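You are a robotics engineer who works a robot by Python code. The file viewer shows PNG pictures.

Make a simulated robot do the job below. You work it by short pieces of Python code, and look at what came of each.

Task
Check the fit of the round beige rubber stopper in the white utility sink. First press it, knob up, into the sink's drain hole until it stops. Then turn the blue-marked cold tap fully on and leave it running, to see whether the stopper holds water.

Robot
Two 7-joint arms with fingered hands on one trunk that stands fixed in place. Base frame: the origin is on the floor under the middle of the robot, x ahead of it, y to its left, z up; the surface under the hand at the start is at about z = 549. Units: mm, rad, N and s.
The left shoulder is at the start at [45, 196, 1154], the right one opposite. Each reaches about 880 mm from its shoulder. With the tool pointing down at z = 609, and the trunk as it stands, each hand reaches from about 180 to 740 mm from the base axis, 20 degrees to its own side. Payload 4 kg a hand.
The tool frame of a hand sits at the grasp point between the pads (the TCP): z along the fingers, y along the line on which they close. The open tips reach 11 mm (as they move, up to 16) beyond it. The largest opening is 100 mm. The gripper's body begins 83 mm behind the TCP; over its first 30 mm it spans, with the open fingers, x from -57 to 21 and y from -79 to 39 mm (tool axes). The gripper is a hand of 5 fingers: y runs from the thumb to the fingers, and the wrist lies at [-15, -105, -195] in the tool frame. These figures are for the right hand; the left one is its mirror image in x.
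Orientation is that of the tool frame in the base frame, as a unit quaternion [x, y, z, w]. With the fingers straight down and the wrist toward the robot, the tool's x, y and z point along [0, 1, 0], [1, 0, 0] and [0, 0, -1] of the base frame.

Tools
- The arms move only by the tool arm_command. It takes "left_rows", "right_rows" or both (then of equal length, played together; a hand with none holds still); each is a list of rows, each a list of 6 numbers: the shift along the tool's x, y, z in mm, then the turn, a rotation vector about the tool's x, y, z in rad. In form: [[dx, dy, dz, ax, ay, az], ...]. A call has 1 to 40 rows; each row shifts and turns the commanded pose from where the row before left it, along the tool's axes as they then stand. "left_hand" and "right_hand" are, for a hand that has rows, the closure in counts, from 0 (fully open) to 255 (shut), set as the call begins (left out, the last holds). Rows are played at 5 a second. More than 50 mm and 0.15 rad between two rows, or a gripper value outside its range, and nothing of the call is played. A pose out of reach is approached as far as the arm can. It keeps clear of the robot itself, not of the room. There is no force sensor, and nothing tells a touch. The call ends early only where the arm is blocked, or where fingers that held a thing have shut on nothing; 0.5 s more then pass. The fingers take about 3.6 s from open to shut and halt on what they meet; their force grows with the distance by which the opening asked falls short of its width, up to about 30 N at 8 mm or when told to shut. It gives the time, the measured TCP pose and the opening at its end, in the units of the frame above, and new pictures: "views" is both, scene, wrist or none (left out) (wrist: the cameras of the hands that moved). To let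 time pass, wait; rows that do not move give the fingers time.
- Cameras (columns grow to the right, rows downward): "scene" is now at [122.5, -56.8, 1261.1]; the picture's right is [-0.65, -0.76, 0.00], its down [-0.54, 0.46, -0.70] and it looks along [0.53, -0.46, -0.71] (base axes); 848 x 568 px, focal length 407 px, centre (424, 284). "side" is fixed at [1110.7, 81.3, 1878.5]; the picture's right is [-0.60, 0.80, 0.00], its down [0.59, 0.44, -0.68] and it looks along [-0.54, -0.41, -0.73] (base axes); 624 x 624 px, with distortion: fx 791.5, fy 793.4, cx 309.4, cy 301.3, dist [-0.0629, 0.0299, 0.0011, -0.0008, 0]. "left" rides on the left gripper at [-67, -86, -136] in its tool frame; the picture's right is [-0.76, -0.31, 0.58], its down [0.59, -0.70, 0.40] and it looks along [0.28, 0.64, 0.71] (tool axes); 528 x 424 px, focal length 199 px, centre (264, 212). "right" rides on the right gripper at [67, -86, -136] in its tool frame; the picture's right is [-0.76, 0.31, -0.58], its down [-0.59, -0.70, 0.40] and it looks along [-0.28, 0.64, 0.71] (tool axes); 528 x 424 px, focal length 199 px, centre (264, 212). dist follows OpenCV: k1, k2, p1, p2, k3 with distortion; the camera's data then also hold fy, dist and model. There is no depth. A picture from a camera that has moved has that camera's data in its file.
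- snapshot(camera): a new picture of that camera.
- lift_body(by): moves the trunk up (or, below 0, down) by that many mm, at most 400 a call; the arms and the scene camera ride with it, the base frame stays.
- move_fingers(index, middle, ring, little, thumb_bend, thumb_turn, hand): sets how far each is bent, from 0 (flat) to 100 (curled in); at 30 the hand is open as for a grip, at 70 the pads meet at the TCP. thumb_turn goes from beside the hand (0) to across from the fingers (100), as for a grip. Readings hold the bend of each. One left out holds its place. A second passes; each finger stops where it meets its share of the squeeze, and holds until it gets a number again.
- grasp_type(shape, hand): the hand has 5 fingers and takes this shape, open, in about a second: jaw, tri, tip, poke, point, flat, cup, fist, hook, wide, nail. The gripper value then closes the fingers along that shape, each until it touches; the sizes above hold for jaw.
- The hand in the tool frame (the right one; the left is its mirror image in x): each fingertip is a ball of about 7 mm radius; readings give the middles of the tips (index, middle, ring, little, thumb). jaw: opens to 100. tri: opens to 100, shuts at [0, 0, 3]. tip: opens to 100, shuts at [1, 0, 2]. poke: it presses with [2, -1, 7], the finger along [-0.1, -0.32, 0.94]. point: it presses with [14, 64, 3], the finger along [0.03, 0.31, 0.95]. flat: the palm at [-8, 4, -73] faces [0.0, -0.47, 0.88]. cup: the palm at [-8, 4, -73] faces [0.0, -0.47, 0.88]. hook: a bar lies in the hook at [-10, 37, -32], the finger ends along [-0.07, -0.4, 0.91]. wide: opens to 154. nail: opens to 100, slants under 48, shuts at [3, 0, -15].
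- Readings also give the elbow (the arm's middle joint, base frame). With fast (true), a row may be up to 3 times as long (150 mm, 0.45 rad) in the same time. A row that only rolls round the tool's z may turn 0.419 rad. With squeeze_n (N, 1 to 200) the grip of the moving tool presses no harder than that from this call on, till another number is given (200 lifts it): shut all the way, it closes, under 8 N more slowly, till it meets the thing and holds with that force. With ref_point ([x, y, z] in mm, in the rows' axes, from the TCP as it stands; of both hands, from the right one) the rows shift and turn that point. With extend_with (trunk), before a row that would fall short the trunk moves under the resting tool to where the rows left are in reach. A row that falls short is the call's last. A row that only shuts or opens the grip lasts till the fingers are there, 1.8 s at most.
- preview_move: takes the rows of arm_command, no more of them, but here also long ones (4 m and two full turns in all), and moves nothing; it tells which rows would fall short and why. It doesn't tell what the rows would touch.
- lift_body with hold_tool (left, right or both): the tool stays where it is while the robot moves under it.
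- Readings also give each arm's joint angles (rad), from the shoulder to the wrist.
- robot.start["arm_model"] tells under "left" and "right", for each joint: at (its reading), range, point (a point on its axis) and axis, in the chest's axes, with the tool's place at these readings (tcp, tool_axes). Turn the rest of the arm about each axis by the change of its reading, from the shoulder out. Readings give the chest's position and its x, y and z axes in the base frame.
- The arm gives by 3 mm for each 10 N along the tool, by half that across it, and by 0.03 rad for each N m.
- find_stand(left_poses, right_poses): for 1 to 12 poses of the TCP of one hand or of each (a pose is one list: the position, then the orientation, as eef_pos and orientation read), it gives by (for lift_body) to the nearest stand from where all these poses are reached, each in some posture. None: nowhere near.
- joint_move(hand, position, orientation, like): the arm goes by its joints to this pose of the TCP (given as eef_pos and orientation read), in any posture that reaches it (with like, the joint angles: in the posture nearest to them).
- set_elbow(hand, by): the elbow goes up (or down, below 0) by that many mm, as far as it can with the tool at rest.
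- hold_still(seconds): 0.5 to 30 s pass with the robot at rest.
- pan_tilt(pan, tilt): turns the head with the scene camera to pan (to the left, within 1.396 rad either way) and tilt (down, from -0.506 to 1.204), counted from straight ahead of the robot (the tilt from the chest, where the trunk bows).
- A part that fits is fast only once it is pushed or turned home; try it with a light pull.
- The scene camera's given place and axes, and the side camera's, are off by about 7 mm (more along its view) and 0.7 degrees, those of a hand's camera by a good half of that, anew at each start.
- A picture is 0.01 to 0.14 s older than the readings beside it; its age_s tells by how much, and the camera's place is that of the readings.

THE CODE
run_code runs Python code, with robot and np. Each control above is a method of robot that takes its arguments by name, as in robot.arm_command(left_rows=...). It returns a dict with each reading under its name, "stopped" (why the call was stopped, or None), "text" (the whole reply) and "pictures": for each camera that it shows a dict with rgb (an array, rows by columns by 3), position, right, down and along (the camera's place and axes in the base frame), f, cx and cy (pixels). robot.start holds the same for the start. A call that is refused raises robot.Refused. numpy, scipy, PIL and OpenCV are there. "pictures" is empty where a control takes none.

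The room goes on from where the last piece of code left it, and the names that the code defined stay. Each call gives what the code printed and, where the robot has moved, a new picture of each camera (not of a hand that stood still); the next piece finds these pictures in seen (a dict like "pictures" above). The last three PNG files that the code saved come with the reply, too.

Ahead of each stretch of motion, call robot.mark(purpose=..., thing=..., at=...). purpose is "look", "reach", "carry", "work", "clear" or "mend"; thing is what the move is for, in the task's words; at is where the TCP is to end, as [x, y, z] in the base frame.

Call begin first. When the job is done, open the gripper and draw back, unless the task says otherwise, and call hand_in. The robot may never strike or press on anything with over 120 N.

Request:
begin()

```text
The code runs in /workdir/runs/start0.
clock: 0.0
left_eef_pos: [583.8, -74.8, 1143.4]
left_orientation: [0.707, 0.707, 0.0, 0.0]
left_grip_width: 99.9
left_shape: jaw
left_bend: [30.0, 30.0, 30.0, 30.0, 30.0, 98.0]
left_fingertips: [[-5.9, 55.3, 0.8], [10.3, 57.2, 4.5], [28.0, 58.0, 0.1], [43.5, 54.5, -21.1], [-0.1, -57.8, 2.9]]
left_joint angles: [1.524, -0.031, -0.791, 1.445, 0.574, -2.011, 0.901]
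left_elbow: [389.1, 162.6, 1132.5]
right_eef_pos: [351.1, -499.4, 1077.0]
right_orientation: [0.706, 0.708, 0.0, 0.0]
right_grip_width: 99.9
right_shape: jaw
right_bend: [30.0, 30.0, 30.0, 30.0, 30.0, 98.0]
right_fingertips: [[6.3, 54.9, -0.3], [-10.8, 56.5, 4.1], [-27.7, 57.6, -0.4], [-43.8, 52.6, -21.0], [-0.1, -58.5, 2.4]]
right_joint angles: [-0.239, 1.161, 1.082, 2.058, 1.401, -1.74, 0.119]
right_elbow: [22.5, -523.8, 1042.9]
trunk travel left (down, up): [-353.0, 394.0]
chest position: [26.8, 0.2, 1155.5]
chest axes: [[0.9964, 0.0, -0.0849], [0.0, 1.0, 0.0002], [0.0849, -0.0002, 0.9964]]
head pan, tilt: [-0.71, 0.792]
at 0 s; pictures: scene, right, left, side
```

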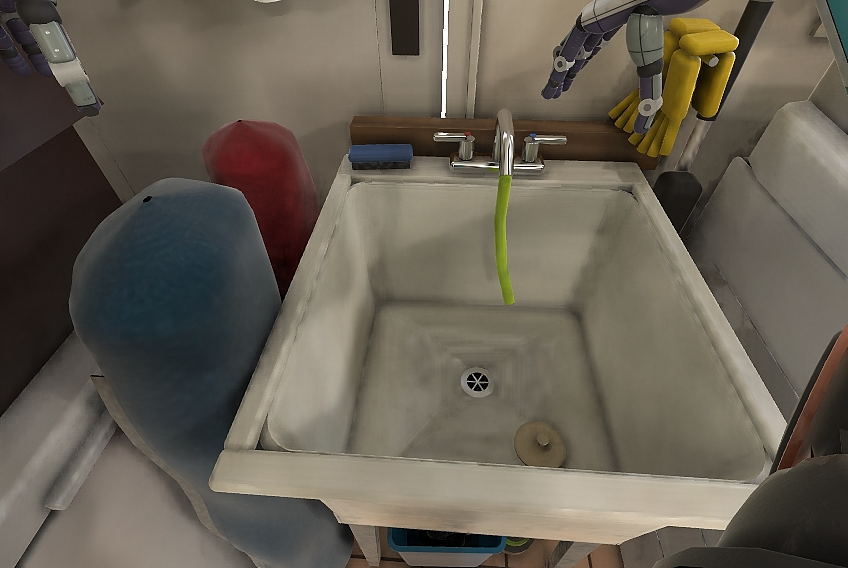

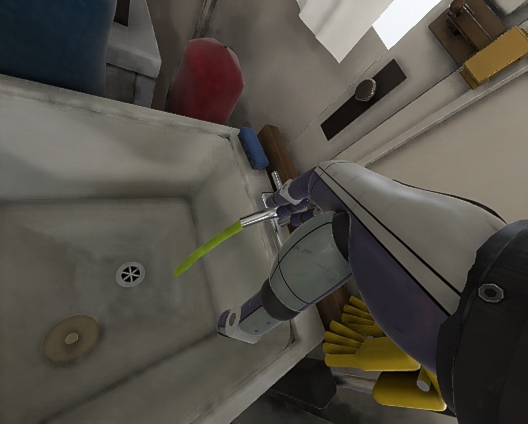

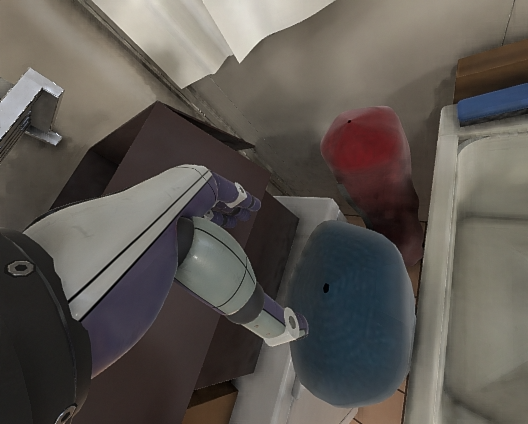

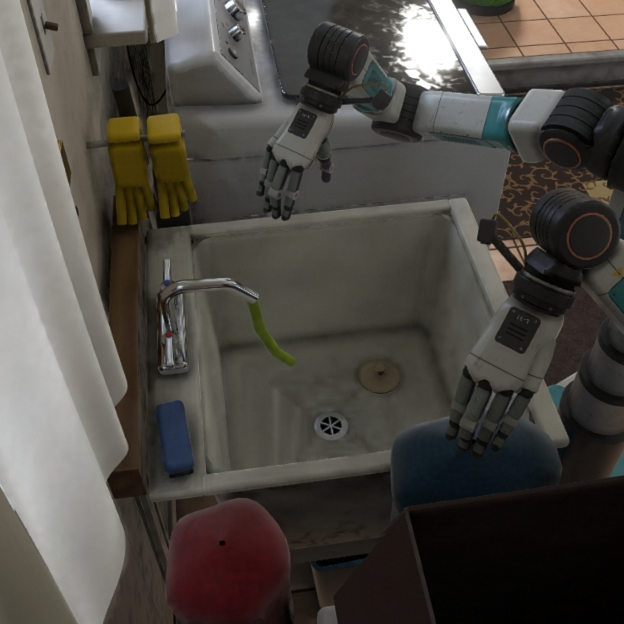

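```python
import numpy as np, cv2, json
from PIL import Image
S=robot.start
print(S.keys())
for k,p in S['pictures'].items():
    print(k,{a:(b if a!='rgb' else b.shape) for a,b in p.items()})
print(json.dumps(S['arm_model'],default=lambda o:np.array(o).tolist()))
def crop(p,box,s,name):
    im=Image.fromarray(p['rgb'] if isinstance(p,dict) else p).crop(box)
    im=im.resize((im.width*s,im.height*s),Image.BICUBIC); im.save(name)
P=S['pictures']
crop(P['scene'],(440,340,600,480),6,'a.png')
crop(P['scene'],(420,90,600,210),6,'b.png')
crop(P['side'],(140,240,420,460),4,'c.png')
```

```text
dict_keys(['stopped', 'text', 'clock', 'left_eef_pos', 'left_orientation', 'left_grip_width', 'left_shape', 'left_bend', 'left_fingertips', 'left_joint angles', 'left_elbow', 'right_eef_pos', 'right_orientation', 'right_grip_width', 'right_shape', 'right_bend', 'right_fingertips', 'right_joint angles', 'right_elbow', 'trunk travel left (down, up)', 'chest position', 'chest axes', 'head pan, tilt', 'pictures', 'arm_model'])
scene {'position': array([ 122.5,  -56.8, 1261.1]), 'right': array([-6.520e-01, -7.582e-01,  1.000e-04]), 'down': array([-0.5403,  0.4645, -0.7016]), 'along': array([ 0.5319, -0.4575, -0.7125]), 'f': 406.6, 'cx': 424.0, 'cy': 284.0, 'age_s': 0.02, 'rgb': (568, 848, 3)}
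right {'position': array([ 264.2, -432.6, 1211.4]), 'right': array([ 0.3078, -0.7573,  0.576 ]), 'down': array([-0.703 , -0.589 , -0.3986]), 'along': array([ 0.641 , -0.2823, -0.7137]), 'f': 199.4, 'cx': 264.0, 'cy': 212.0, 'age_s': 0.026, 'rgb': (424, 528, 3)}
left {'position': array([ 496.8, -142.7, 1279.6]), 'right': array([-0.3077, -0.7567, -0.5768]), 'down': array([-0.703 ,  0.5893, -0.398 ]), 'along': array([ 0.6412,  0.283 , -0.7133]), 'f': 199.4, 'cx': 264.0, 'cy': 212.0, 'age_s': 0.034, 'rgb': (424, 528, 3)}
side {'position': array([1110.7,   81.3, 1878.5]), 'right': array([-0.5992,  0.8006,  0.    ]), 'down': array([ 0.5876,  0.4398, -0.6792]), 'along': array([-0.5438, -0.407 , -0.7339]), 'f': 791.5, 'cx': 309.4, 'cy': 301.3, 'fy': 793.4, 'dist': array([-0.0629,  0.0299,  0.0011, -0.0008,  0.    ]), 'model': 'radial', 'age_s': 0.045, 'rgb': (624, 624, 3)}
{"left": {"at": [1.52402, -0.03229, -0.79133, 1.44513, 0.57369, -2.0101, 0.90076], "range": [[-1.15192, 2.96706], [-0.40143, 2.56563], [-2.56563, 2.56563], [0.03491, 2.51327], [-2.86234, 2.86234], [-2.00713, 2.00713], [-3.00197, 3.00197]], "point": [[19.5, 125.4, 0.2], [19.5, 196.4, 0.2], [122.3, 193.1, -4.5], [362.4, 163.7, 5.7], [406.2, 93.5, 71.8], [435.2, -59.2, 220.9], [471.9, -59.2, 179.9]], "axis": [[0.0, -1.0, 0.0002], [0.0464, 0.0002, 0.9989], [-0.9984, 0.0323, 0.0463], [-0.0556, -0.7027, -0.7094], [-0.1348, 0.7092, -0.692], [-0.5836, -0.6212, -0.523], [-0.6674, 0.0001, 0.7447]], "slides": [false, false, false, false, false, false, false], "tcp": [556.6, -74.3, 35.5], "tool_axes": [[0.0, 1.0, -0.0002], [0.9964, 0.0, 0.0849], [0.0849, -0.0002, -0.9964]]}, "right": {"at": [-0.23911, 1.16064, 1.08228, 2.05809, 1.40167, -1.74044, 0.11868], "range": [[-1.15192, 2.96706], [-0.40143, 2.56563], [-2.56563, 2.56563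], [0.03491, 2.51327], [-2.86234, 2.86234], [-2.00713, 2.00713], [-3.00197, 3.00197]], "point": [[19.5, -125.0, 0.3], [19.5, -196.0, 0.3], [9.8, -290.4, -39.6], [6.8, -521.4, -112.0], [76.0, -539.1, -33.9], [208.7, -513.6, 133.9], [245.4, -513.6, 92.9]], "axis": [[0.0, -1.0, 0.0002], [-0.9716, 0.0001, 0.2365], [-0.0943, -0.9172, -0.3872], [-0.7563, -0.1869, 0.627], [0.6162, 0.1185, 0.7786], [0.0895, -0.9928, 0.0803], [0.6672, -0.0001, -0.7449]], "slides": [false, false, false, false, false, false, false], "tcp": [330.0, -498.7, -51.5], "tool_axes": [[-0.0013, 1.0, -0.0012], [0.9964, 0.0014, 0.0846], [0.0846, -0.0011, -0.9964]]}}
at 0 s; pictures: a.png, b.png, c.png
```

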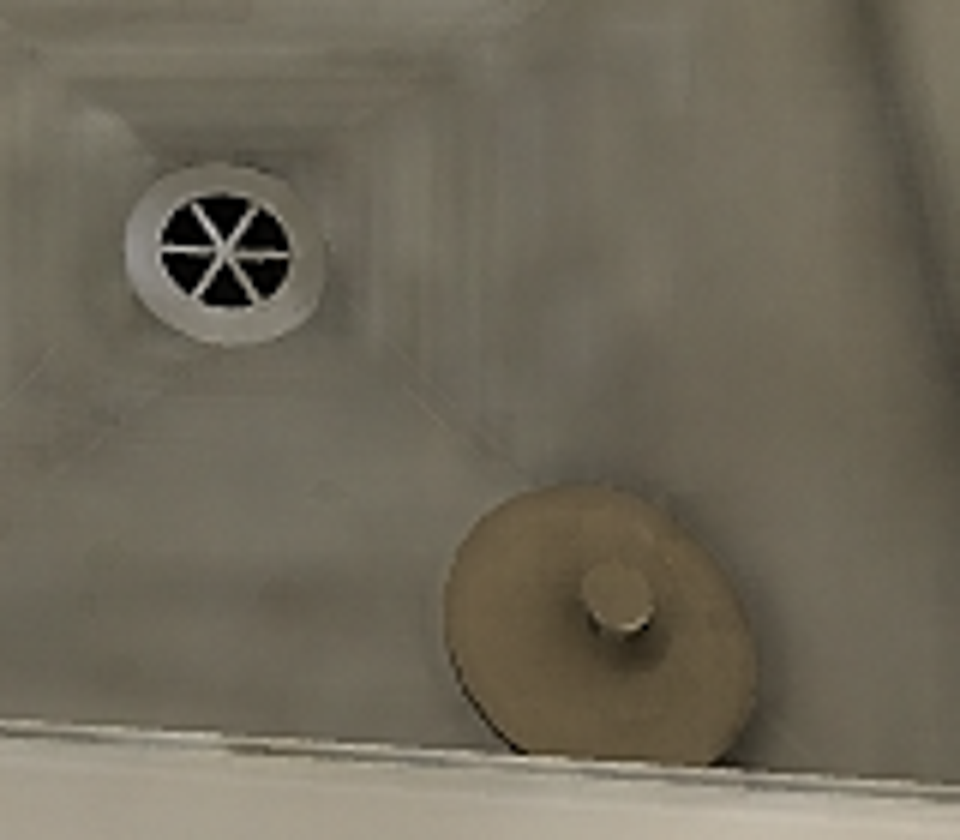

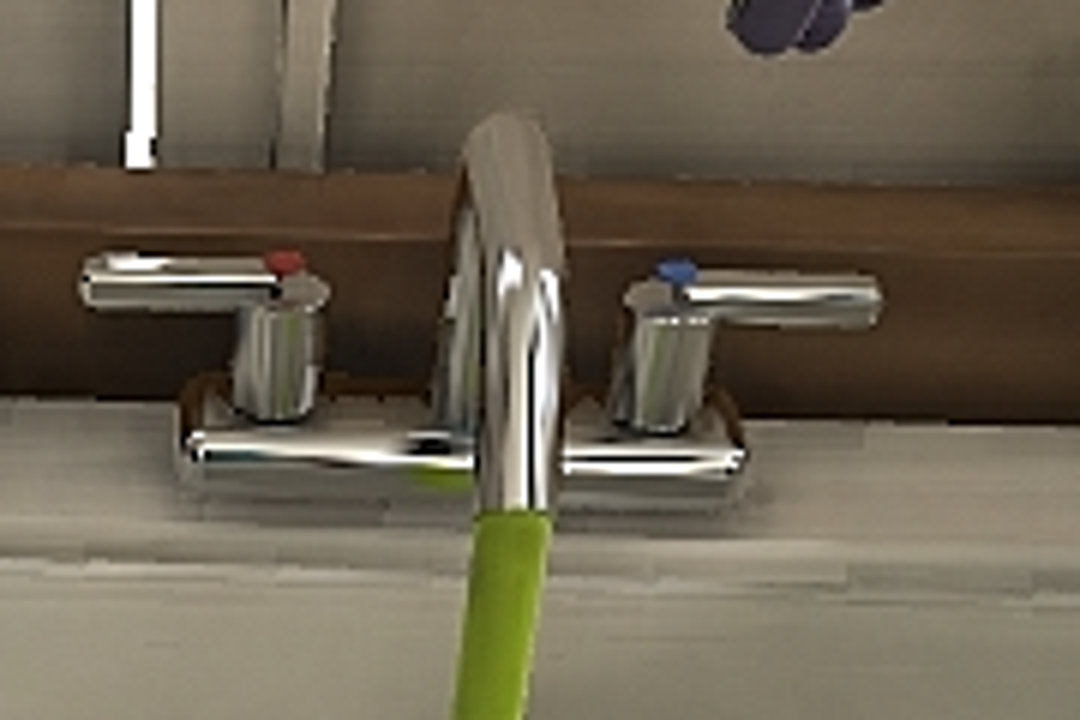

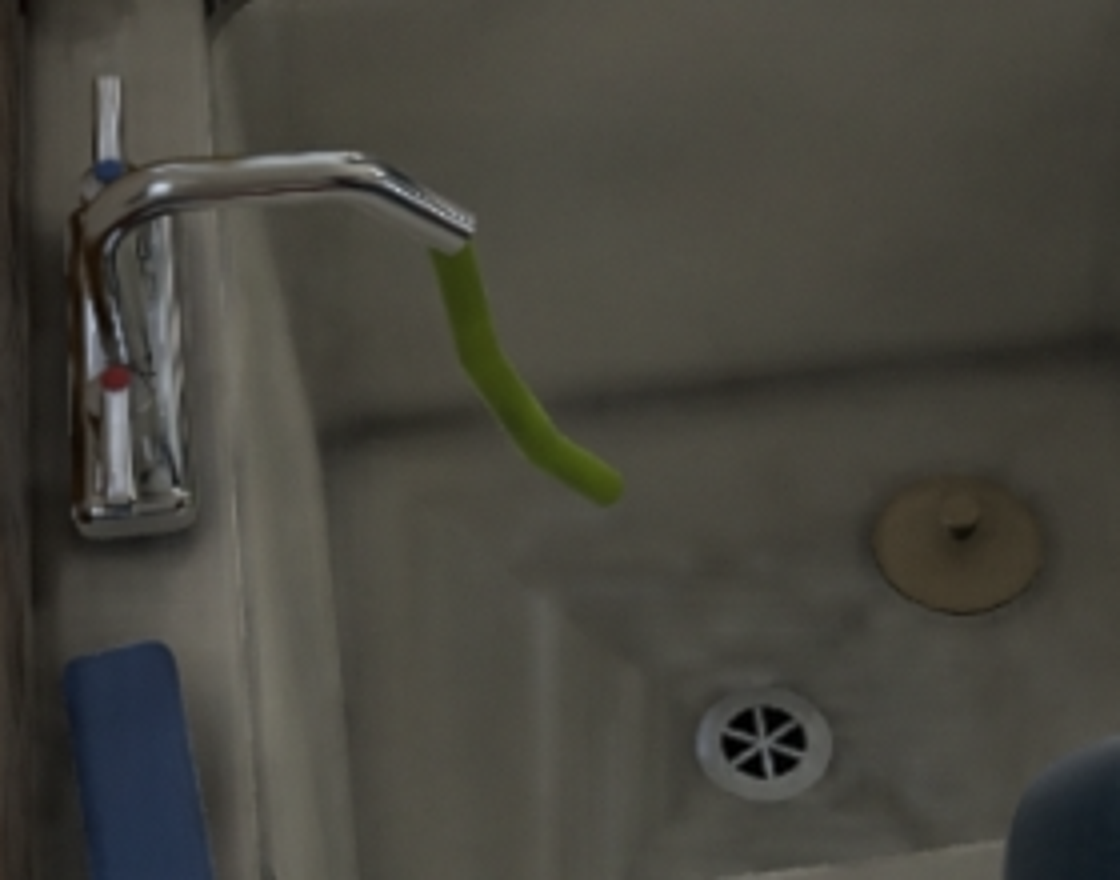

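```python
from scipy.spatial.transform import Rotation as Rot
def ray(p,uv):
    u,v=uv
    fy=p.get('fy',p['f'])
    if 'dist' in p:
        K=np.array([[p['f'],0,p['cx']],[0,fy,p['cy']],[0,0,1]])
        x,y=cv2.undistortPoints(np.array([[[u,v]]],float),K,np.array(p['dist']))[0,0]
    else:
        x=(u-p['cx'])/p['f'];y=(v-p['cy'])/fy
    d=np.array(p['right'])*x+np.array(p['down'])*y+np.array(p['along'])
    return np.array(p['position'],float),d/np.linalg.norm(d)
def proj(p,X):
    X=np.atleast_2d(X)-p['position']
    c=np.stack([X@p['right'],X@p['down'],X@p['along']],1)
    x=c[:,0]/c[:,2];y=c[:,1]/c[:,2]
    if 'dist' in p:
        k1,k2,p1,p2,k3=p['dist'];r2=x*x+y*y;f=1+k1*r2+k2*r2*r2
        x,y=x*f+2*p1*x*y+p2*(r2+2*x*x),y*f+p1*(r2+2*y*y)+2*p2*x*y
    return np.stack([p['cx']+p['f']*x,p['cy']+p.get('fy',p['f'])*y],1).squeeze()
def tri(obs):
    A=np.zeros((3,3));b=np.zeros(3);R=[]
    for p,uv in obs:
        o,d=ray(p,uv);M=np.eye(3)-np.outer(d,d);A+=M;b+=M@o;R.append((o,M))
    X=np.linalg.solve(A,b)
    return X.round(1),[round(float(np.linalg.norm(M@(X-o))),1) for o,M in R]
def onz(p,uv,z):
    o,d=ray(p,uv);return (o+d*(z-o[2])/d[2]).round(1)
def cp(box,s,u,v): return (box[0]+u/s-0.5,box[1]+v/s-0.5)
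crop(P['right'],(20,230,200,380),6,'a.png')
crop(P['side'],(300,340,420,450),8,'b.png')
crop(P['right'],(210,110,330,260),7,'c.png')
sc,sd,rc,lc=P['scene'],P['side'],P['right'],P['left']
A=(440,340);B=(420,90);C=(140,240)
print('drain',tri([(sc,cp(A,6,226,254)),(sd,cp(C,4,764,743)),(rc,(130.5,274))]))
print('knob',tri([(sc,cp(A,6,617,595)),(sd,cp(C,4,960,508)),(rc,(72,338))]))
print('disc',tri([(sc,cp(A,6,601,632)),(sd,cp(C,4,959,543)),(rc,(72,339))]))
print('blue',tri([(sc,cp(B,6,677,269)),(sd,cp(C,4,108,169))]))
print('red',tri([(sc,cp(B,6,284,260)),(sd,cp(C,4,115,376))]))
print('blue end',tri([(sc,cp(B,6,878,285)),(sd,cp(C,4,108,77))]))
print('red end',tri([(sc,cp(B,6,87,263)),(sd,cp(C,4,119,495))]))
print('hose end',tri([(sc,(509,302)),(sd,cp(C,4,612,490)),(rc,(178,272))]))
print('spout end',tri([(sc,cp(B,6,515,512)),(sd,cp(C,4,460,240)),(rc,(242,222))]))
print('front left',tri([(sc,(211,485)),(sd,(568,443))]))
print('back left',tri([(sc,(344,156)),(sd,(150,493)),(lc,(441,107))]))
print('back right',tri([(sc,(637,164)),(sd,(148,230))]))
```

```text
drain (array([ 377.1, -412.3,  560.6]), [3.0, 3.2, 2.8])
knob (array([ 219.3, -403. ,  591.8]), [4.5, 4.1, 4.3])
disc (array([ 218.1, -403. ,  564. ]), [2.5, 2.3, 2.5])
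blue (array([ 521.7, -654.8,  936.7]), [2.5, 2.5])
red (array([ 602.1, -573.1,  936.4]), [3.4, 3.4])
blue end (array([ 479.9, -695.7,  933.8]), [2.1, 2.1])
red end (array([ 643. , -531.9,  933.9]), [3.9, 3.9])
hose end (array([ 395.8, -492.7,  720.1]), [2.9, 1.7, 3.0])
spout end (array([ 462.6, -513.3,  935.5]), [0.4, 1.9, 1.7])
front left (array([353.2,   6.3, 858.4]), [1.3, 1.3])
back left (array([ 797.9, -431.3,  864.3]), [5.7, 8.2, 2.8])
back right (array([ 397. , -837.2,  864.7]), [1.2, 1.2])
at 0 s; pictures: a.png, b.png, c.png
```

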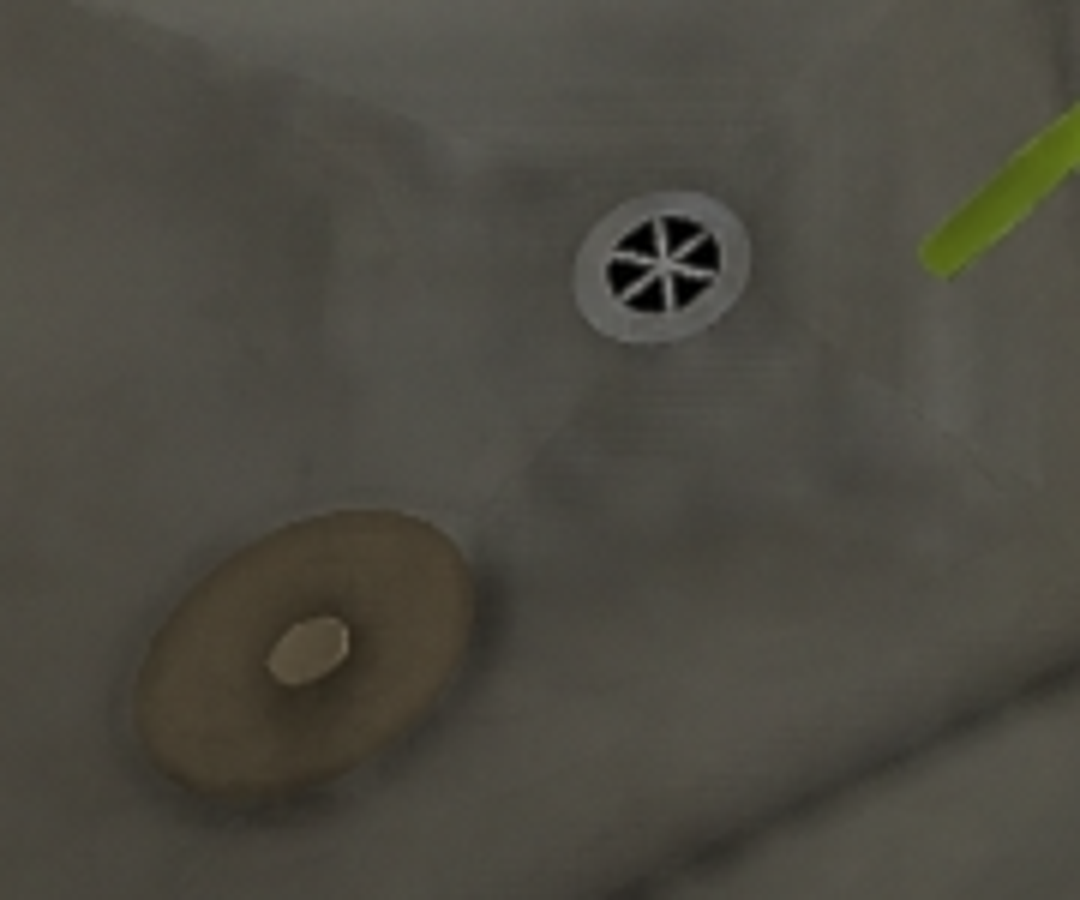

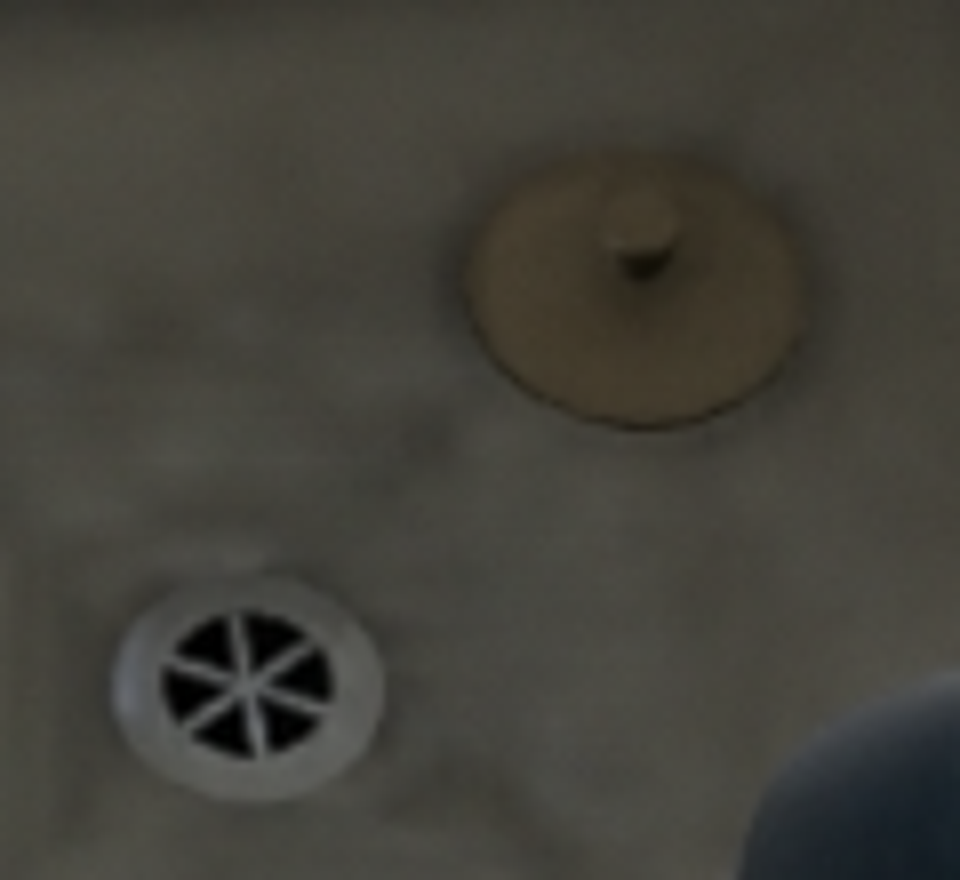

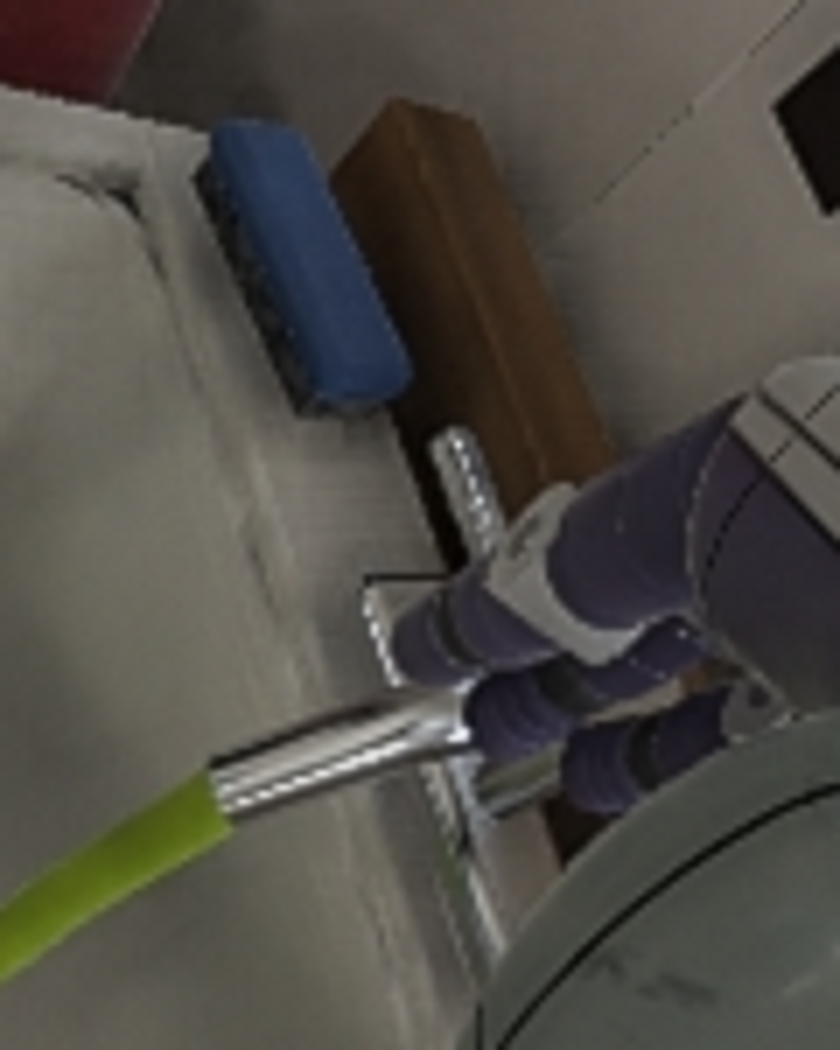

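```python
U=np.array([1,-1,0])/2**.5;V=np.array([1,1,0])/2**.5;Z=np.array([0,0,1.])
def uvz(X): X=np.array(X); return np.array([X@U,X@V,X[...,2]]).T.round(1)
def xyz(u,v,z): return u*U+v*V+z*Z
for n,uv in dict(fl_in=(262,450),fl_top=(222,449),fr_in=(765,484),bl_in=(352,184),br_in=(632,190),f_mid=(500,466),f_out=(500,508)).items():
    print(n,uvz(onz(sc,uv,862)))
for n,uv in dict(fr_in=(448,212),fr_out=(465,199),br_in=(193,240),bl_in=(207,472),f_in=(490,305),f_out=(505,295)).items():
    print('side',n,uvz(onz(sd,uv,862)))
for n,uv in dict(bl=(378,303),br=(577,310),l=(349,450),r=(617,470)).items():
    print('floor',n,uvz(onz(sc,uv,560)))
for n,uv in dict(br=(221,349),fr=(424,325),f=(449,410)).items():
    print('floor side',n,uvz(onz(sd,uv,560)))
def avg(cam,n=6):
    ps=[robot.snapshot(camera=cam)['pictures'][cam] for _ in range(n)]
    p=dict(ps[-1]);p['rgb']=np.mean([q['rgb'].astype(float) for q in ps],0).round().astype(np.uint8);return p
sc0=avg('scene');sd0=avg('side');rc0=avg('right');lc0=avg('left',2)
def crop(p,box,s,name,gain=1):
    a=(p['rgb'] if isinstance(p,dict) else p)
    a=np.clip(a.astype(float)*gain,0,255).astype(np.uint8)
    im=Image.fromarray(a).crop(box)
    im=im.resize((im.width*s,im.height*s),Image.BICUBIC); im.save(name); return im
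crop(sd0,(350,350,410,400),16,'a.png',2.2)
crop(sc0,(505,412,575,475),14,'b.png',1.6)
crop(sd0,(0,0,624,624),2,'c.png',1.5)
print(robot.snapshot(camera='side')['text'])
```

```text
fl_in [278.5 217.5 862. ]
fl_top [276.4 257.  862. ]
fr_in [ 282.7 -259.2  862. ]
bl_in [763.3 225.6 862. ]
br_in [ 781.2 -276.3  862. ]
f_mid [280.6 -14.8 862. ]
f_out [243.8 -12.9 862. ]
side fr_in [ 291.  -285.3  862. ]
side fr_out [ 246.9 -319.   862. ]
side br_in [ 789.1 -275.4  862. ]
side bl_in [790.5 226.3 862. ]
side f_in [282.5 -34.7 862. ]
side f_out [248.9 -54.2 862. ]
floor bl [745.7 199.7 560. ]
floor br [ 758.6 -255.4  560. ]
floor l [404.5 197.1 560. ]
floor r [ 405.1 -255.6  560. ]
floor side br [ 762.2 -254.1  560. ]
floor side fr [ 313.3 -258.4  560. ]
floor side f [317.4 -29.5 560. ]
taken
at 0 s; pictures: a.png, b.png, c.png
```

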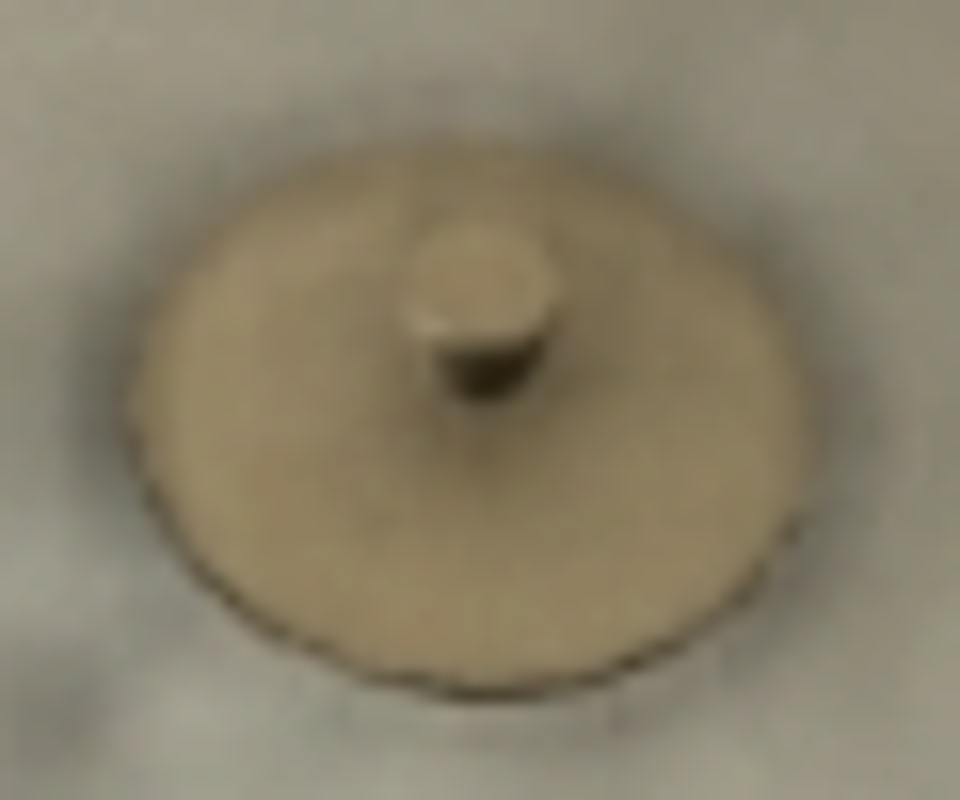

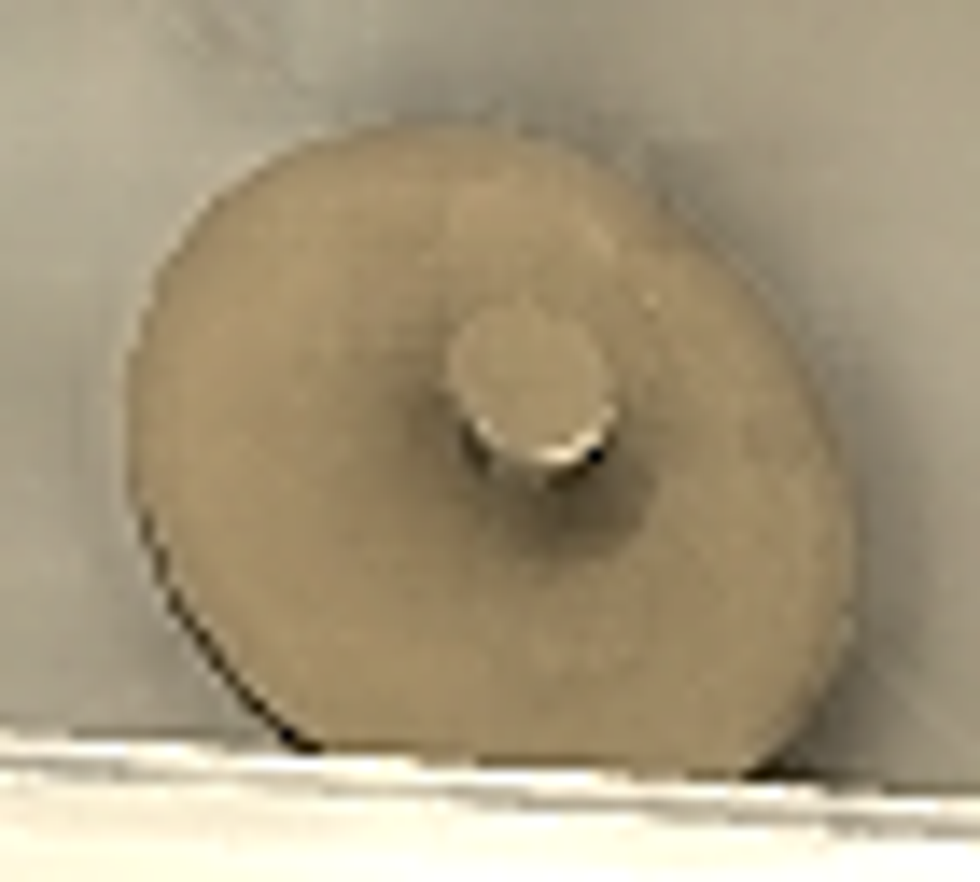

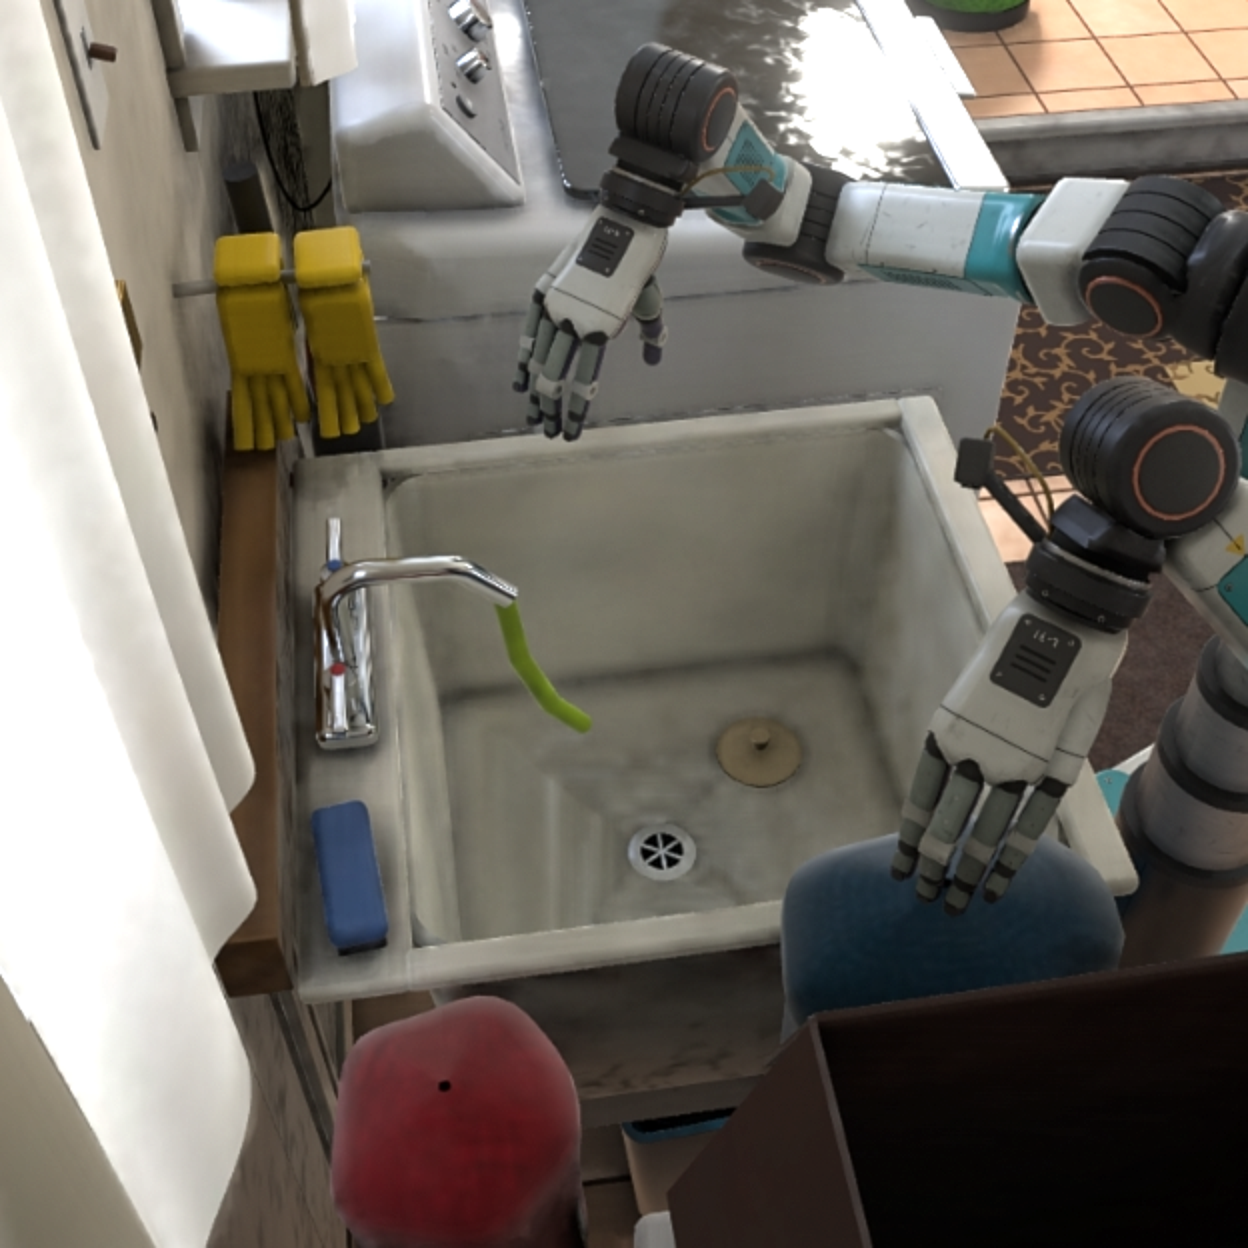

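```python
from scipy.optimize import least_squares
from scipy.spatial.transform import Slerp
AM=S['arm_model']['right']
def fk(q,rd):
    Rm=np.eye(3);t=np.zeros(3);pts=[];axs=[]
    for i in range(7):
        p=Rm@np.array(AM['point'][i])+t;a=Rm@np.array(AM['axis'][i]);a/=np.linalg.norm(a)
        pts.append(p);axs.append(a)
        Ri=Rot.from_rotvec(a*(q[i]-AM['at'][i])).as_matrix()
        Rm=Ri@Rm;t=Ri@(t-p)+p
    tcp=Rm@np.array(AM['tcp'])+t;Rt=Rm@np.array(AM['tool_axes']).T
    Cx=np.array(rd['chest axes']).T;c=np.array(rd['chest position'])
    return np.array(pts)@Cx.T+c,np.array(axs)@Cx.T,Cx@tcp+c,Cx@Rt
R0=np.array([[0,1,0],[1,0,0],[0,0,-1.]]).T
def Ryaw(d,tx=0,ty=0): return Rot.from_euler('z',d,degrees=True).as_matrix()@R0@Rot.from_euler('xy',[tx,ty],degrees=True).as_matrix()
def pose(rd,h='right'): return np.array(rd[h+'_eef_pos'],float),Rot.from_quat(rd[h+'_orientation']).as_matrix()
def rows_from(poses):
    rows=[]
    for (p0,Ra),(p1,Rb) in zip(poses[:-1],poses[1:]):
        rows.append([*map(float,Ra.T@(p1-p0)),*map(float,Rot.from_matrix(Ra.T@Rb).as_rotvec())])
    return rows
def ikstep(q,p,Rt,rd):
    q=np.array(q,float)
    for _ in range(30):
        pts,axs,t,Rm=fk(q,rd)
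        e=np.r_[(p-t)/300,Rot.from_matrix(Rt@Rm.T).as_rotvec()]
        J=np.vstack([np.cross(axs,t-pts).T/300,axs.T])
        q+=np.linalg.pinv(J,rcond=1e-3)@e*0.7
    return q
pts,axs,t,Rm=fk(S['right_joint angles'],S);print(pts.round(),t)
p0,Ra=pose(S)
K=np.array([219,-403,582.])
for yaw in (-100,-115,-130):
    Rb=Ryaw(yaw);sl=Slerp([0,1],Rot.from_matrix([Ra,Rb]))
    q=S['right_joint angles'];ps=[(p0,Ra)]
    for s in np.linspace(0,1,21)[1:]:
        a=min(1,s/0.7)
        p=p0+(K-p0)*np.array([a,a,s]);Rm=sl(a).as_matrix();ps.append((p,Rm))
        q=ikstep(q,p,Rm,S)
        if round(s*20)%4==0: print(yaw,round(s,2),q.round(2),uvz(fk(q,S)[0][[3,4,5]]).tolist())
    r=robot.preview_move(right_rows=rows_from(ps));print(r['text'],r.keys())
```

```text
[[  46. -125. 1154.]
 [  46. -196. 1154.]
 [  33. -290. 1115.]
 [  24. -521. 1043.]
 [ 100. -539. 1115.]
 [ 246. -513. 1271.]
 [ 279. -513. 1227.]] [ 351.40805929 -498.5862498  1076.16338865]
-100 0.2 [-0.39  0.89  1.01  2.41  0.96 -1.77  0.59] [[317.7, -358.3, 971.4], [381.9, -301.4, 1033.4], [458.6, -156.4, 1173.0]]
-100 0.4 [-0.49  0.7   0.67  2.57  0.41 -1.84  1.07] [[254.8, -354.5, 930.9], [320.7, -280.3, 967.9], [403.1, -111.9, 1074.0]]
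-100 0.6 [-0.47  0.5   0.29  2.48 -0.07 -1.95  1.48] [[200.6, -321.8, 887.4], [269.3, -242.1, 899.6], [373.4, -69.2, 975.0]]
-100 0.8 [-0.46  0.35  0.15  2.24 -0.26 -1.84  1.72] [[157.9, -292.0, 864.6], [232.3, -218.3, 849.1], [367.2, -52.5, 876.0]]
-100 1.0 [-0.42  0.3   0.07  1.92 -0.33 -1.58  1.84] [[151.8, -273.7, 854.0], [223.2, -209.3, 809.8], [367.2, -52.5, 777.0]]
right hand would fall short: row 6, 7, 8, 9, 10, 11, 13 (row 6: joint 4 at its end (1 is at the shoulder); short by 8.0 mm and 0.035 rad; another posture of the arm reaches the last pose; with extend_with the robot looks for a place from which the rows are in reach)
right fingertips at the last pose, as now bent (base frame): [[214.0, -458.0, 580.0], [197.0, -457.0, 576.0], [181.0, -454.0, 580.0], [167.0, -448.0, 601.0], [228.0, -346.0, 577.0]] dict_keys(['stopped', 'text', 'right hand would fall short', 'right fingertips at the last pose, as now bent (base frame)', 'pictures'])
-115 0.2 [-0.39  0.9   0.99  2.43  0.92 -1.79  0.68] [[321.1, -359.2, 975.4], [383.5, -299.2, 1036.3], [455.6, -149.0, 1173.0]]
-115 0.4 [-0.46  0.76  0.6   2.56  0.38 -1.94  1.26] [[276.1, -354.3, 940.0], [336.2, -274.1, 974.2], [405.3, -96.2, 1074.0]]
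-115 0.6 [-0.39  0.57  0.22  2.43 -0.03 -2.13  1.72] [[233.5, -314.6, 887.3], [296.9, -230.8, 899.9], [388.4, -50.8, 975.0]]
-115 0.8 [-0.38  0.4   0.11  2.18 -0.18 -2.02  1.96] [[188.3, -282.1, 858.7], [261.0, -206.3, 845.4], [389.8, -36.3, 876.0]]
-115 1.0 [-0.34  0.34  0.03  1.87 -0.23 -1.75  2.06] [[178.7, -263.7, 848.1], [249.6, -197.4, 805.9], [389.8, -36.3, 777.0]]
right hand would fall short: row 6, 7, 8, 9, 10, 11 (row 6: joint 4 at its end (1 is at the shoulder); short by 14.0 mm and 0.07 rad; another posture of the arm reaches the last pose; with extend_with the robot looks for a place from which the rows are in reach)
right fingertips at the last pose, as now bent (base frame): [[200.0, -455.0, 581.0], [184.0, -450.0, 577.0], [169.0, -442.0, 581.0], [157.0, -432.0, 602.0], [243.0, -350.0, 577.0]] dict_keys(['stopped', 'text', 'right hand would fall short', 'right fingertips at the last pose, as now bent (base frame)', 'pictures'])
-130 0.2 [-0.39  0.92  0.97  2.44  0.89 -1.82  0.76] [[325.3, -360.0, 980.1], [385.7, -296.8, 1039.7], [453.1, -141.5, 1173.0]]
-130 0.4 [-0.42  0.83  0.53  2.55  0.37 -2.05  1.45] [[298.4, -351.6, 949.1], [352.9, -266.5, 980.5], [409.9, -81.0, 1074.0]]
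-130 0.6 [-0.3   0.61  0.18  2.37  0.04 -2.28  1.94] [[258.3, -302.7, 885.3], [320.1, -217.9, 898.8], [407.1, -36.1, 975.0]]
-130 0.8 [-0.29  0.41  0.12  2.11 -0.09 -2.17  2.18] [[209.2, -267.6, 852.4], [284.0, -193.5, 841.3], [415.8, -26.6, 876.0]]
-130 1.0 [-0.27  0.36  0.04  1.81 -0.14 -1.89  2.26] [[198.1, -249.4, 842.2], [271.4, -184.6, 801.9], [415.8, -26.6, 777.0]]
right hand would fall short: row 6, 7, 8, 9, 10 (row 6: joint 4 at its end (1 is at the shoulder); short by 14.0 mm and 0.087 rad; another posture of the arm reaches the last pose; with extend_with the robot looks for a place from which the rows are in reach)
right fingertips at the last pose, as now bent (base frame): [[187.0, -449.0, 580.0], [173.0, -439.0, 576.0], [160.0, -428.0, 580.0], [151.0, -416.0, 601.0], [256.0, -358.0, 577.0]] dict_keys(['stopped', 'text', 'right hand would fall short', 'right fingertips at the last pose, as now bent (base frame)', 'pictures'])
at 0 s; pictures: scene, side
```

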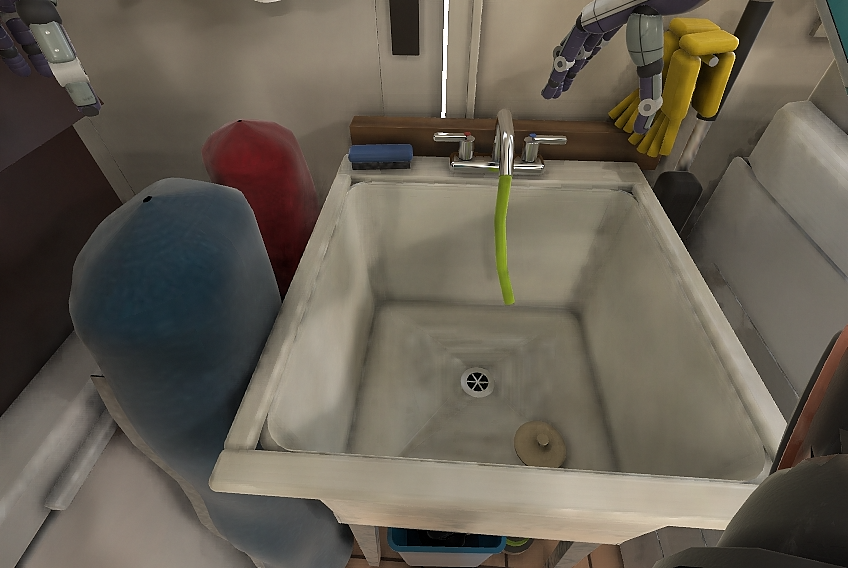

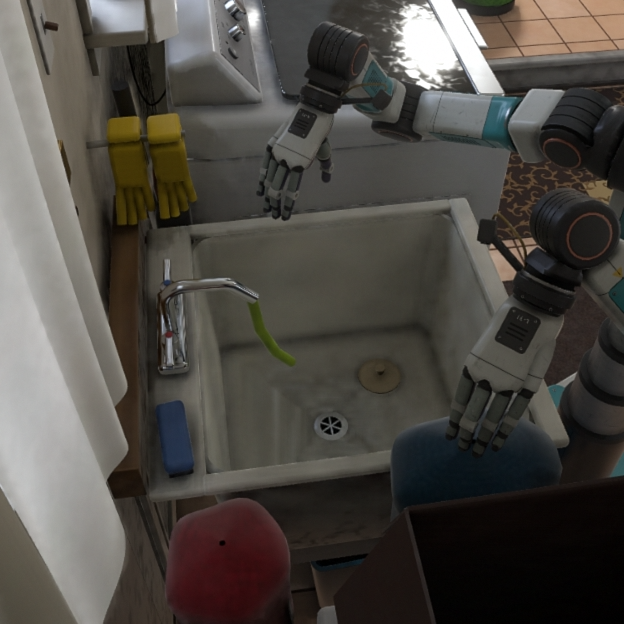

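```python
RNG=np.array(AM['range'])
def sinkd(X):
    # distance of points to the sink's walls and rim (rough), floor left out
    u,v,z=np.array([X@U,X@V,X[:,2]])
    s=np.clip((862-z)/302,0,1)
    ins=np.minimum.reduce([u-(285+32*s),(788-30*s)-u,v-(-280+25*s),(225-27*s)-v])
    return np.where(z>862,np.hypot(np.maximum(ins,0),z-862),ins)
HOSE=np.vstack([np.linspace(xyz(628,-69,720),xyz(685,-40,840),8),np.linspace(xyz(685,-40,840),xyz(690,-36,935),6),np.linspace(xyz(690,-36,935),xyz(730,-36,1000),5),np.linspace(xyz(730,-36,1000),xyz(832,-36,1000),5),np.linspace(xyz(832,-36,1000),xyz(832,-36,880),6)])
def body(q,rd):
    pts,axs,t,Rm=fk(q,rd)
    L=lambda a,b,n=8:np.linspace(a,b,n)
    return dict(upper=(L(pts[2],pts[3]),55),elbow=(pts[3:4],70),fore=(np.vstack([L(pts[3],pts[4]),L(pts[4],pts[5])]),48),wrist=(L(pts[5]-axs[5]*20,pts[5]+axs[5]*20,3),52),
      hand=(L(pts[5],t+Rm@[-15,20,-70]),45),cam=((t+Rm@[70,-90,-145])[None],28))
def clear(q,rd):
    b=body(q,rd);o={}
    for k,(X,r) in b.items():
        o[k]=(round(sinkd(X).min()-r),round(np.linalg.norm(X[:,None]-HOSE[None],axis=2).min()-r-10))
    return o
def swivel(q,rd):
    pts=fk(q,rd)[0];s,e,w=pts[1],pts[3],pts[5];n=(w-s)/np.linalg.norm(w-s)
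    dn=-Z+n*n[2];dn/=np.linalg.norm(dn);out=np.cross(dn,n)
    return np.degrees(np.arctan2((e-s)@out,(e-s)@dn))
def iksw(q0,p,Rt,sw,rd):
    def f(q):
        pts,axs,t,Rm=fk(q,rd)
        return np.r_[(p-t)/100,Rot.from_matrix(Rt@Rm.T).as_rotvec()*3,(swivel(q,rd)-sw)/100]
    r=least_squares(f,q0);return r.x,r.cost
print(swivel(S['right_joint angles'],S))
D=np.array([377,-412,570.])
for dz in (80,140):
  rd=dict(S);rd['chest position']=np.array(S['chest position'])+[0,0,dz]
  for yaw in (-90,-105,-120):
    for sw in (70,95,120):
        s=f'{dz} {yaw} {sw} '
        for T in (K,D):
            q,c=iksw([0,.7,-.2,1.5,0,-1.3,1.7],T,Ryaw(yaw),sw,rd)
            cl=clear(q,rd);k=min(cl,key=lambda k:cl[k][0]);k2=min(cl,key=lambda k:cl[k][1])
            s+=f'| {q.round(2)} c{c:.0e} {k} {cl[k][0]} hose {k2} {cl[k2][1]} '
        print(s)
```

```text
46.198311870532805
80 -90 70 | [-0.32  0.62 -0.37  1.64 -0.18 -1.37  2.19] c8e-30 fore -36 hose hand 160 | [ 0.26  0.64 -0.77  1.22  0.09 -1.33  2.21] c3e-29 elbow 46 hose hand 51 
80 -90 95 | [-0.08  0.87 -0.84  1.64  0.05 -1.39  2.53] c5e-30 wrist -10 hose hand 160 | [ 0.53  0.76 -1.31  1.22  0.37 -1.27  2.47] c1e-29 cam 95 hose hand 51 
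80 -90 120 | [ 0.4   0.99 -1.54  1.64  0.26 -1.34  2.86] c8e-23 wrist -8 hose hand 160 | [ 0.86  0.75 -1.9   1.22  0.64 -1.14  2.71] c1e-28 cam 95 hose hand 51 
80 -105 70 | [-0.22  0.66 -0.46  1.6  -0.01 -1.51  2.42] c1e-29 fore -14 hose cam 142 | [ 0.36  0.61 -0.83  1.12  0.23 -1.42  2.38] c1e-23 elbow 56 hose hand 54 
80 -105 95 | [ 0.06  0.89 -0.97  1.6   0.26 -1.46  2.74] c1e-29 wrist 9 hose cam 142 | [ 0.61  0.71 -1.36  1.12  0.56 -1.33  2.6 ] c1e-29 cam 96 hose hand 54 
80 -105 120 | [ 0.54  0.96 -1.68  1.6   0.5  -1.34  3.04] c1e-28 wrist 10 hose cam 142 | [ 0.9   0.7  -1.92  1.12  0.86 -1.18  2.79] c3e-19 cam 96 hose hand 54 
80 -120 70 | [-0.13  0.68 -0.5   1.54  0.17 -1.6   2.61] c9e-29 fore 5 hose cam 113 | [ 0.44  0.58 -0.86  0.99  0.38 -1.48  2.53] c3e-29 elbow 65 hose hand 56 
80 -120 95 | [ 0.16  0.89 -1.03  1.54  0.47 -1.5   2.91] c3e-25 wrist 32 hose cam 113 | [ 0.66  0.66 -1.38  0.99  0.74 -1.37  2.72] c2e-29 wrist 89 hose hand 56 
80 -120 120 | [ 0.63  0.94 -1.73  1.54  0.73 -1.32  3.18] c9e-30 wrist 33 hose cam 113 | [ 0.91  0.65 -1.92  0.99  1.08 -1.2   2.86] c2e-19 wrist 91 hose hand 56 
140 -90 70 | [-0.21  0.55 -0.46  1.37 -0.22 -1.22  2.25] c3e-26 fore -25 hose hand 160 | [ 0.35  0.5  -0.84  0.85  0.05 -1.12  2.24] c9e-23 fore 71 hose hand 51 
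140 -90 95 | [ 0.    0.75 -0.93  1.37  0.01 -1.25  2.55] c5e-29 wrist -10 hose hand 160 | [ 0.53  0.58 -1.33  0.85  0.36 -1.08  2.44] c5e-29 cam 95 hose hand 51 
140 -90 120 | [ 0.36  0.84 -1.54  1.37  0.24 -1.21  2.85] c1e-28 wrist -8 hose hand 160 | [ 0.73  0.57 -1.85  0.85  0.65 -0.99  2.63] c1e-29 cam 95 hose hand 51 
140 -105 70 | [-0.11  0.57 -0.54  1.32 -0.04 -1.34  2.45] c9e-27 fore -4 hose cam 142 | [ 0.45  0.45 -0.9   0.7   0.21 -1.18  2.37] c2e-28 fore 83 hose hand 54 
140 -105 95 | [ 0.12  0.76 -1.04  1.32  0.23 -1.32  2.73] c3e-28 wrist 9 hose cam 142 | [ 0.59  0.51 -1.38  0.7   0.56 -1.13  2.53] c3e-28 cam 96 hose hand 54 
140 -105 120 | [ 0.48  0.81 -1.65  1.32  0.49 -1.22  3.  ] c2e-22 wrist 10 hose cam 142 | [ 0.76  0.5  -1.87  0.7   0.9  -1.02  2.66] c1e-28 cam 96 hose hand 54 
140 -120 70 | [-0.03  0.58 -0.59  1.26  0.14 -1.43  2.62] c1e-24 fore 15 hose cam 113 | [ 0.56  0.36 -0.94  0.46  0.38 -1.19  2.47] c2e-26 wrist 85 hose hand 56 
140 -120 95 | [ 0.21  0.75 -1.1   1.26  0.44 -1.35  2.88] c4e-23 wrist 32 hose cam 113 | [ 0.66  0.4  -1.4   0.46  0.76 -1.13  2.56] c2e-22 wrist 87 hose hand 56 
140 -120 120 | [ 0.55  0.79 -1.7   1.26  0.72 -1.21  3.11] c1e-21 wrist 33 hose cam 113 | [ 0.76  0.39 -1.86  0.46  1.16 -1.05  2.63] c2e-17 wrist 88 hose hand 56
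at 0 s; pictures: none, as the robot has not moved
```

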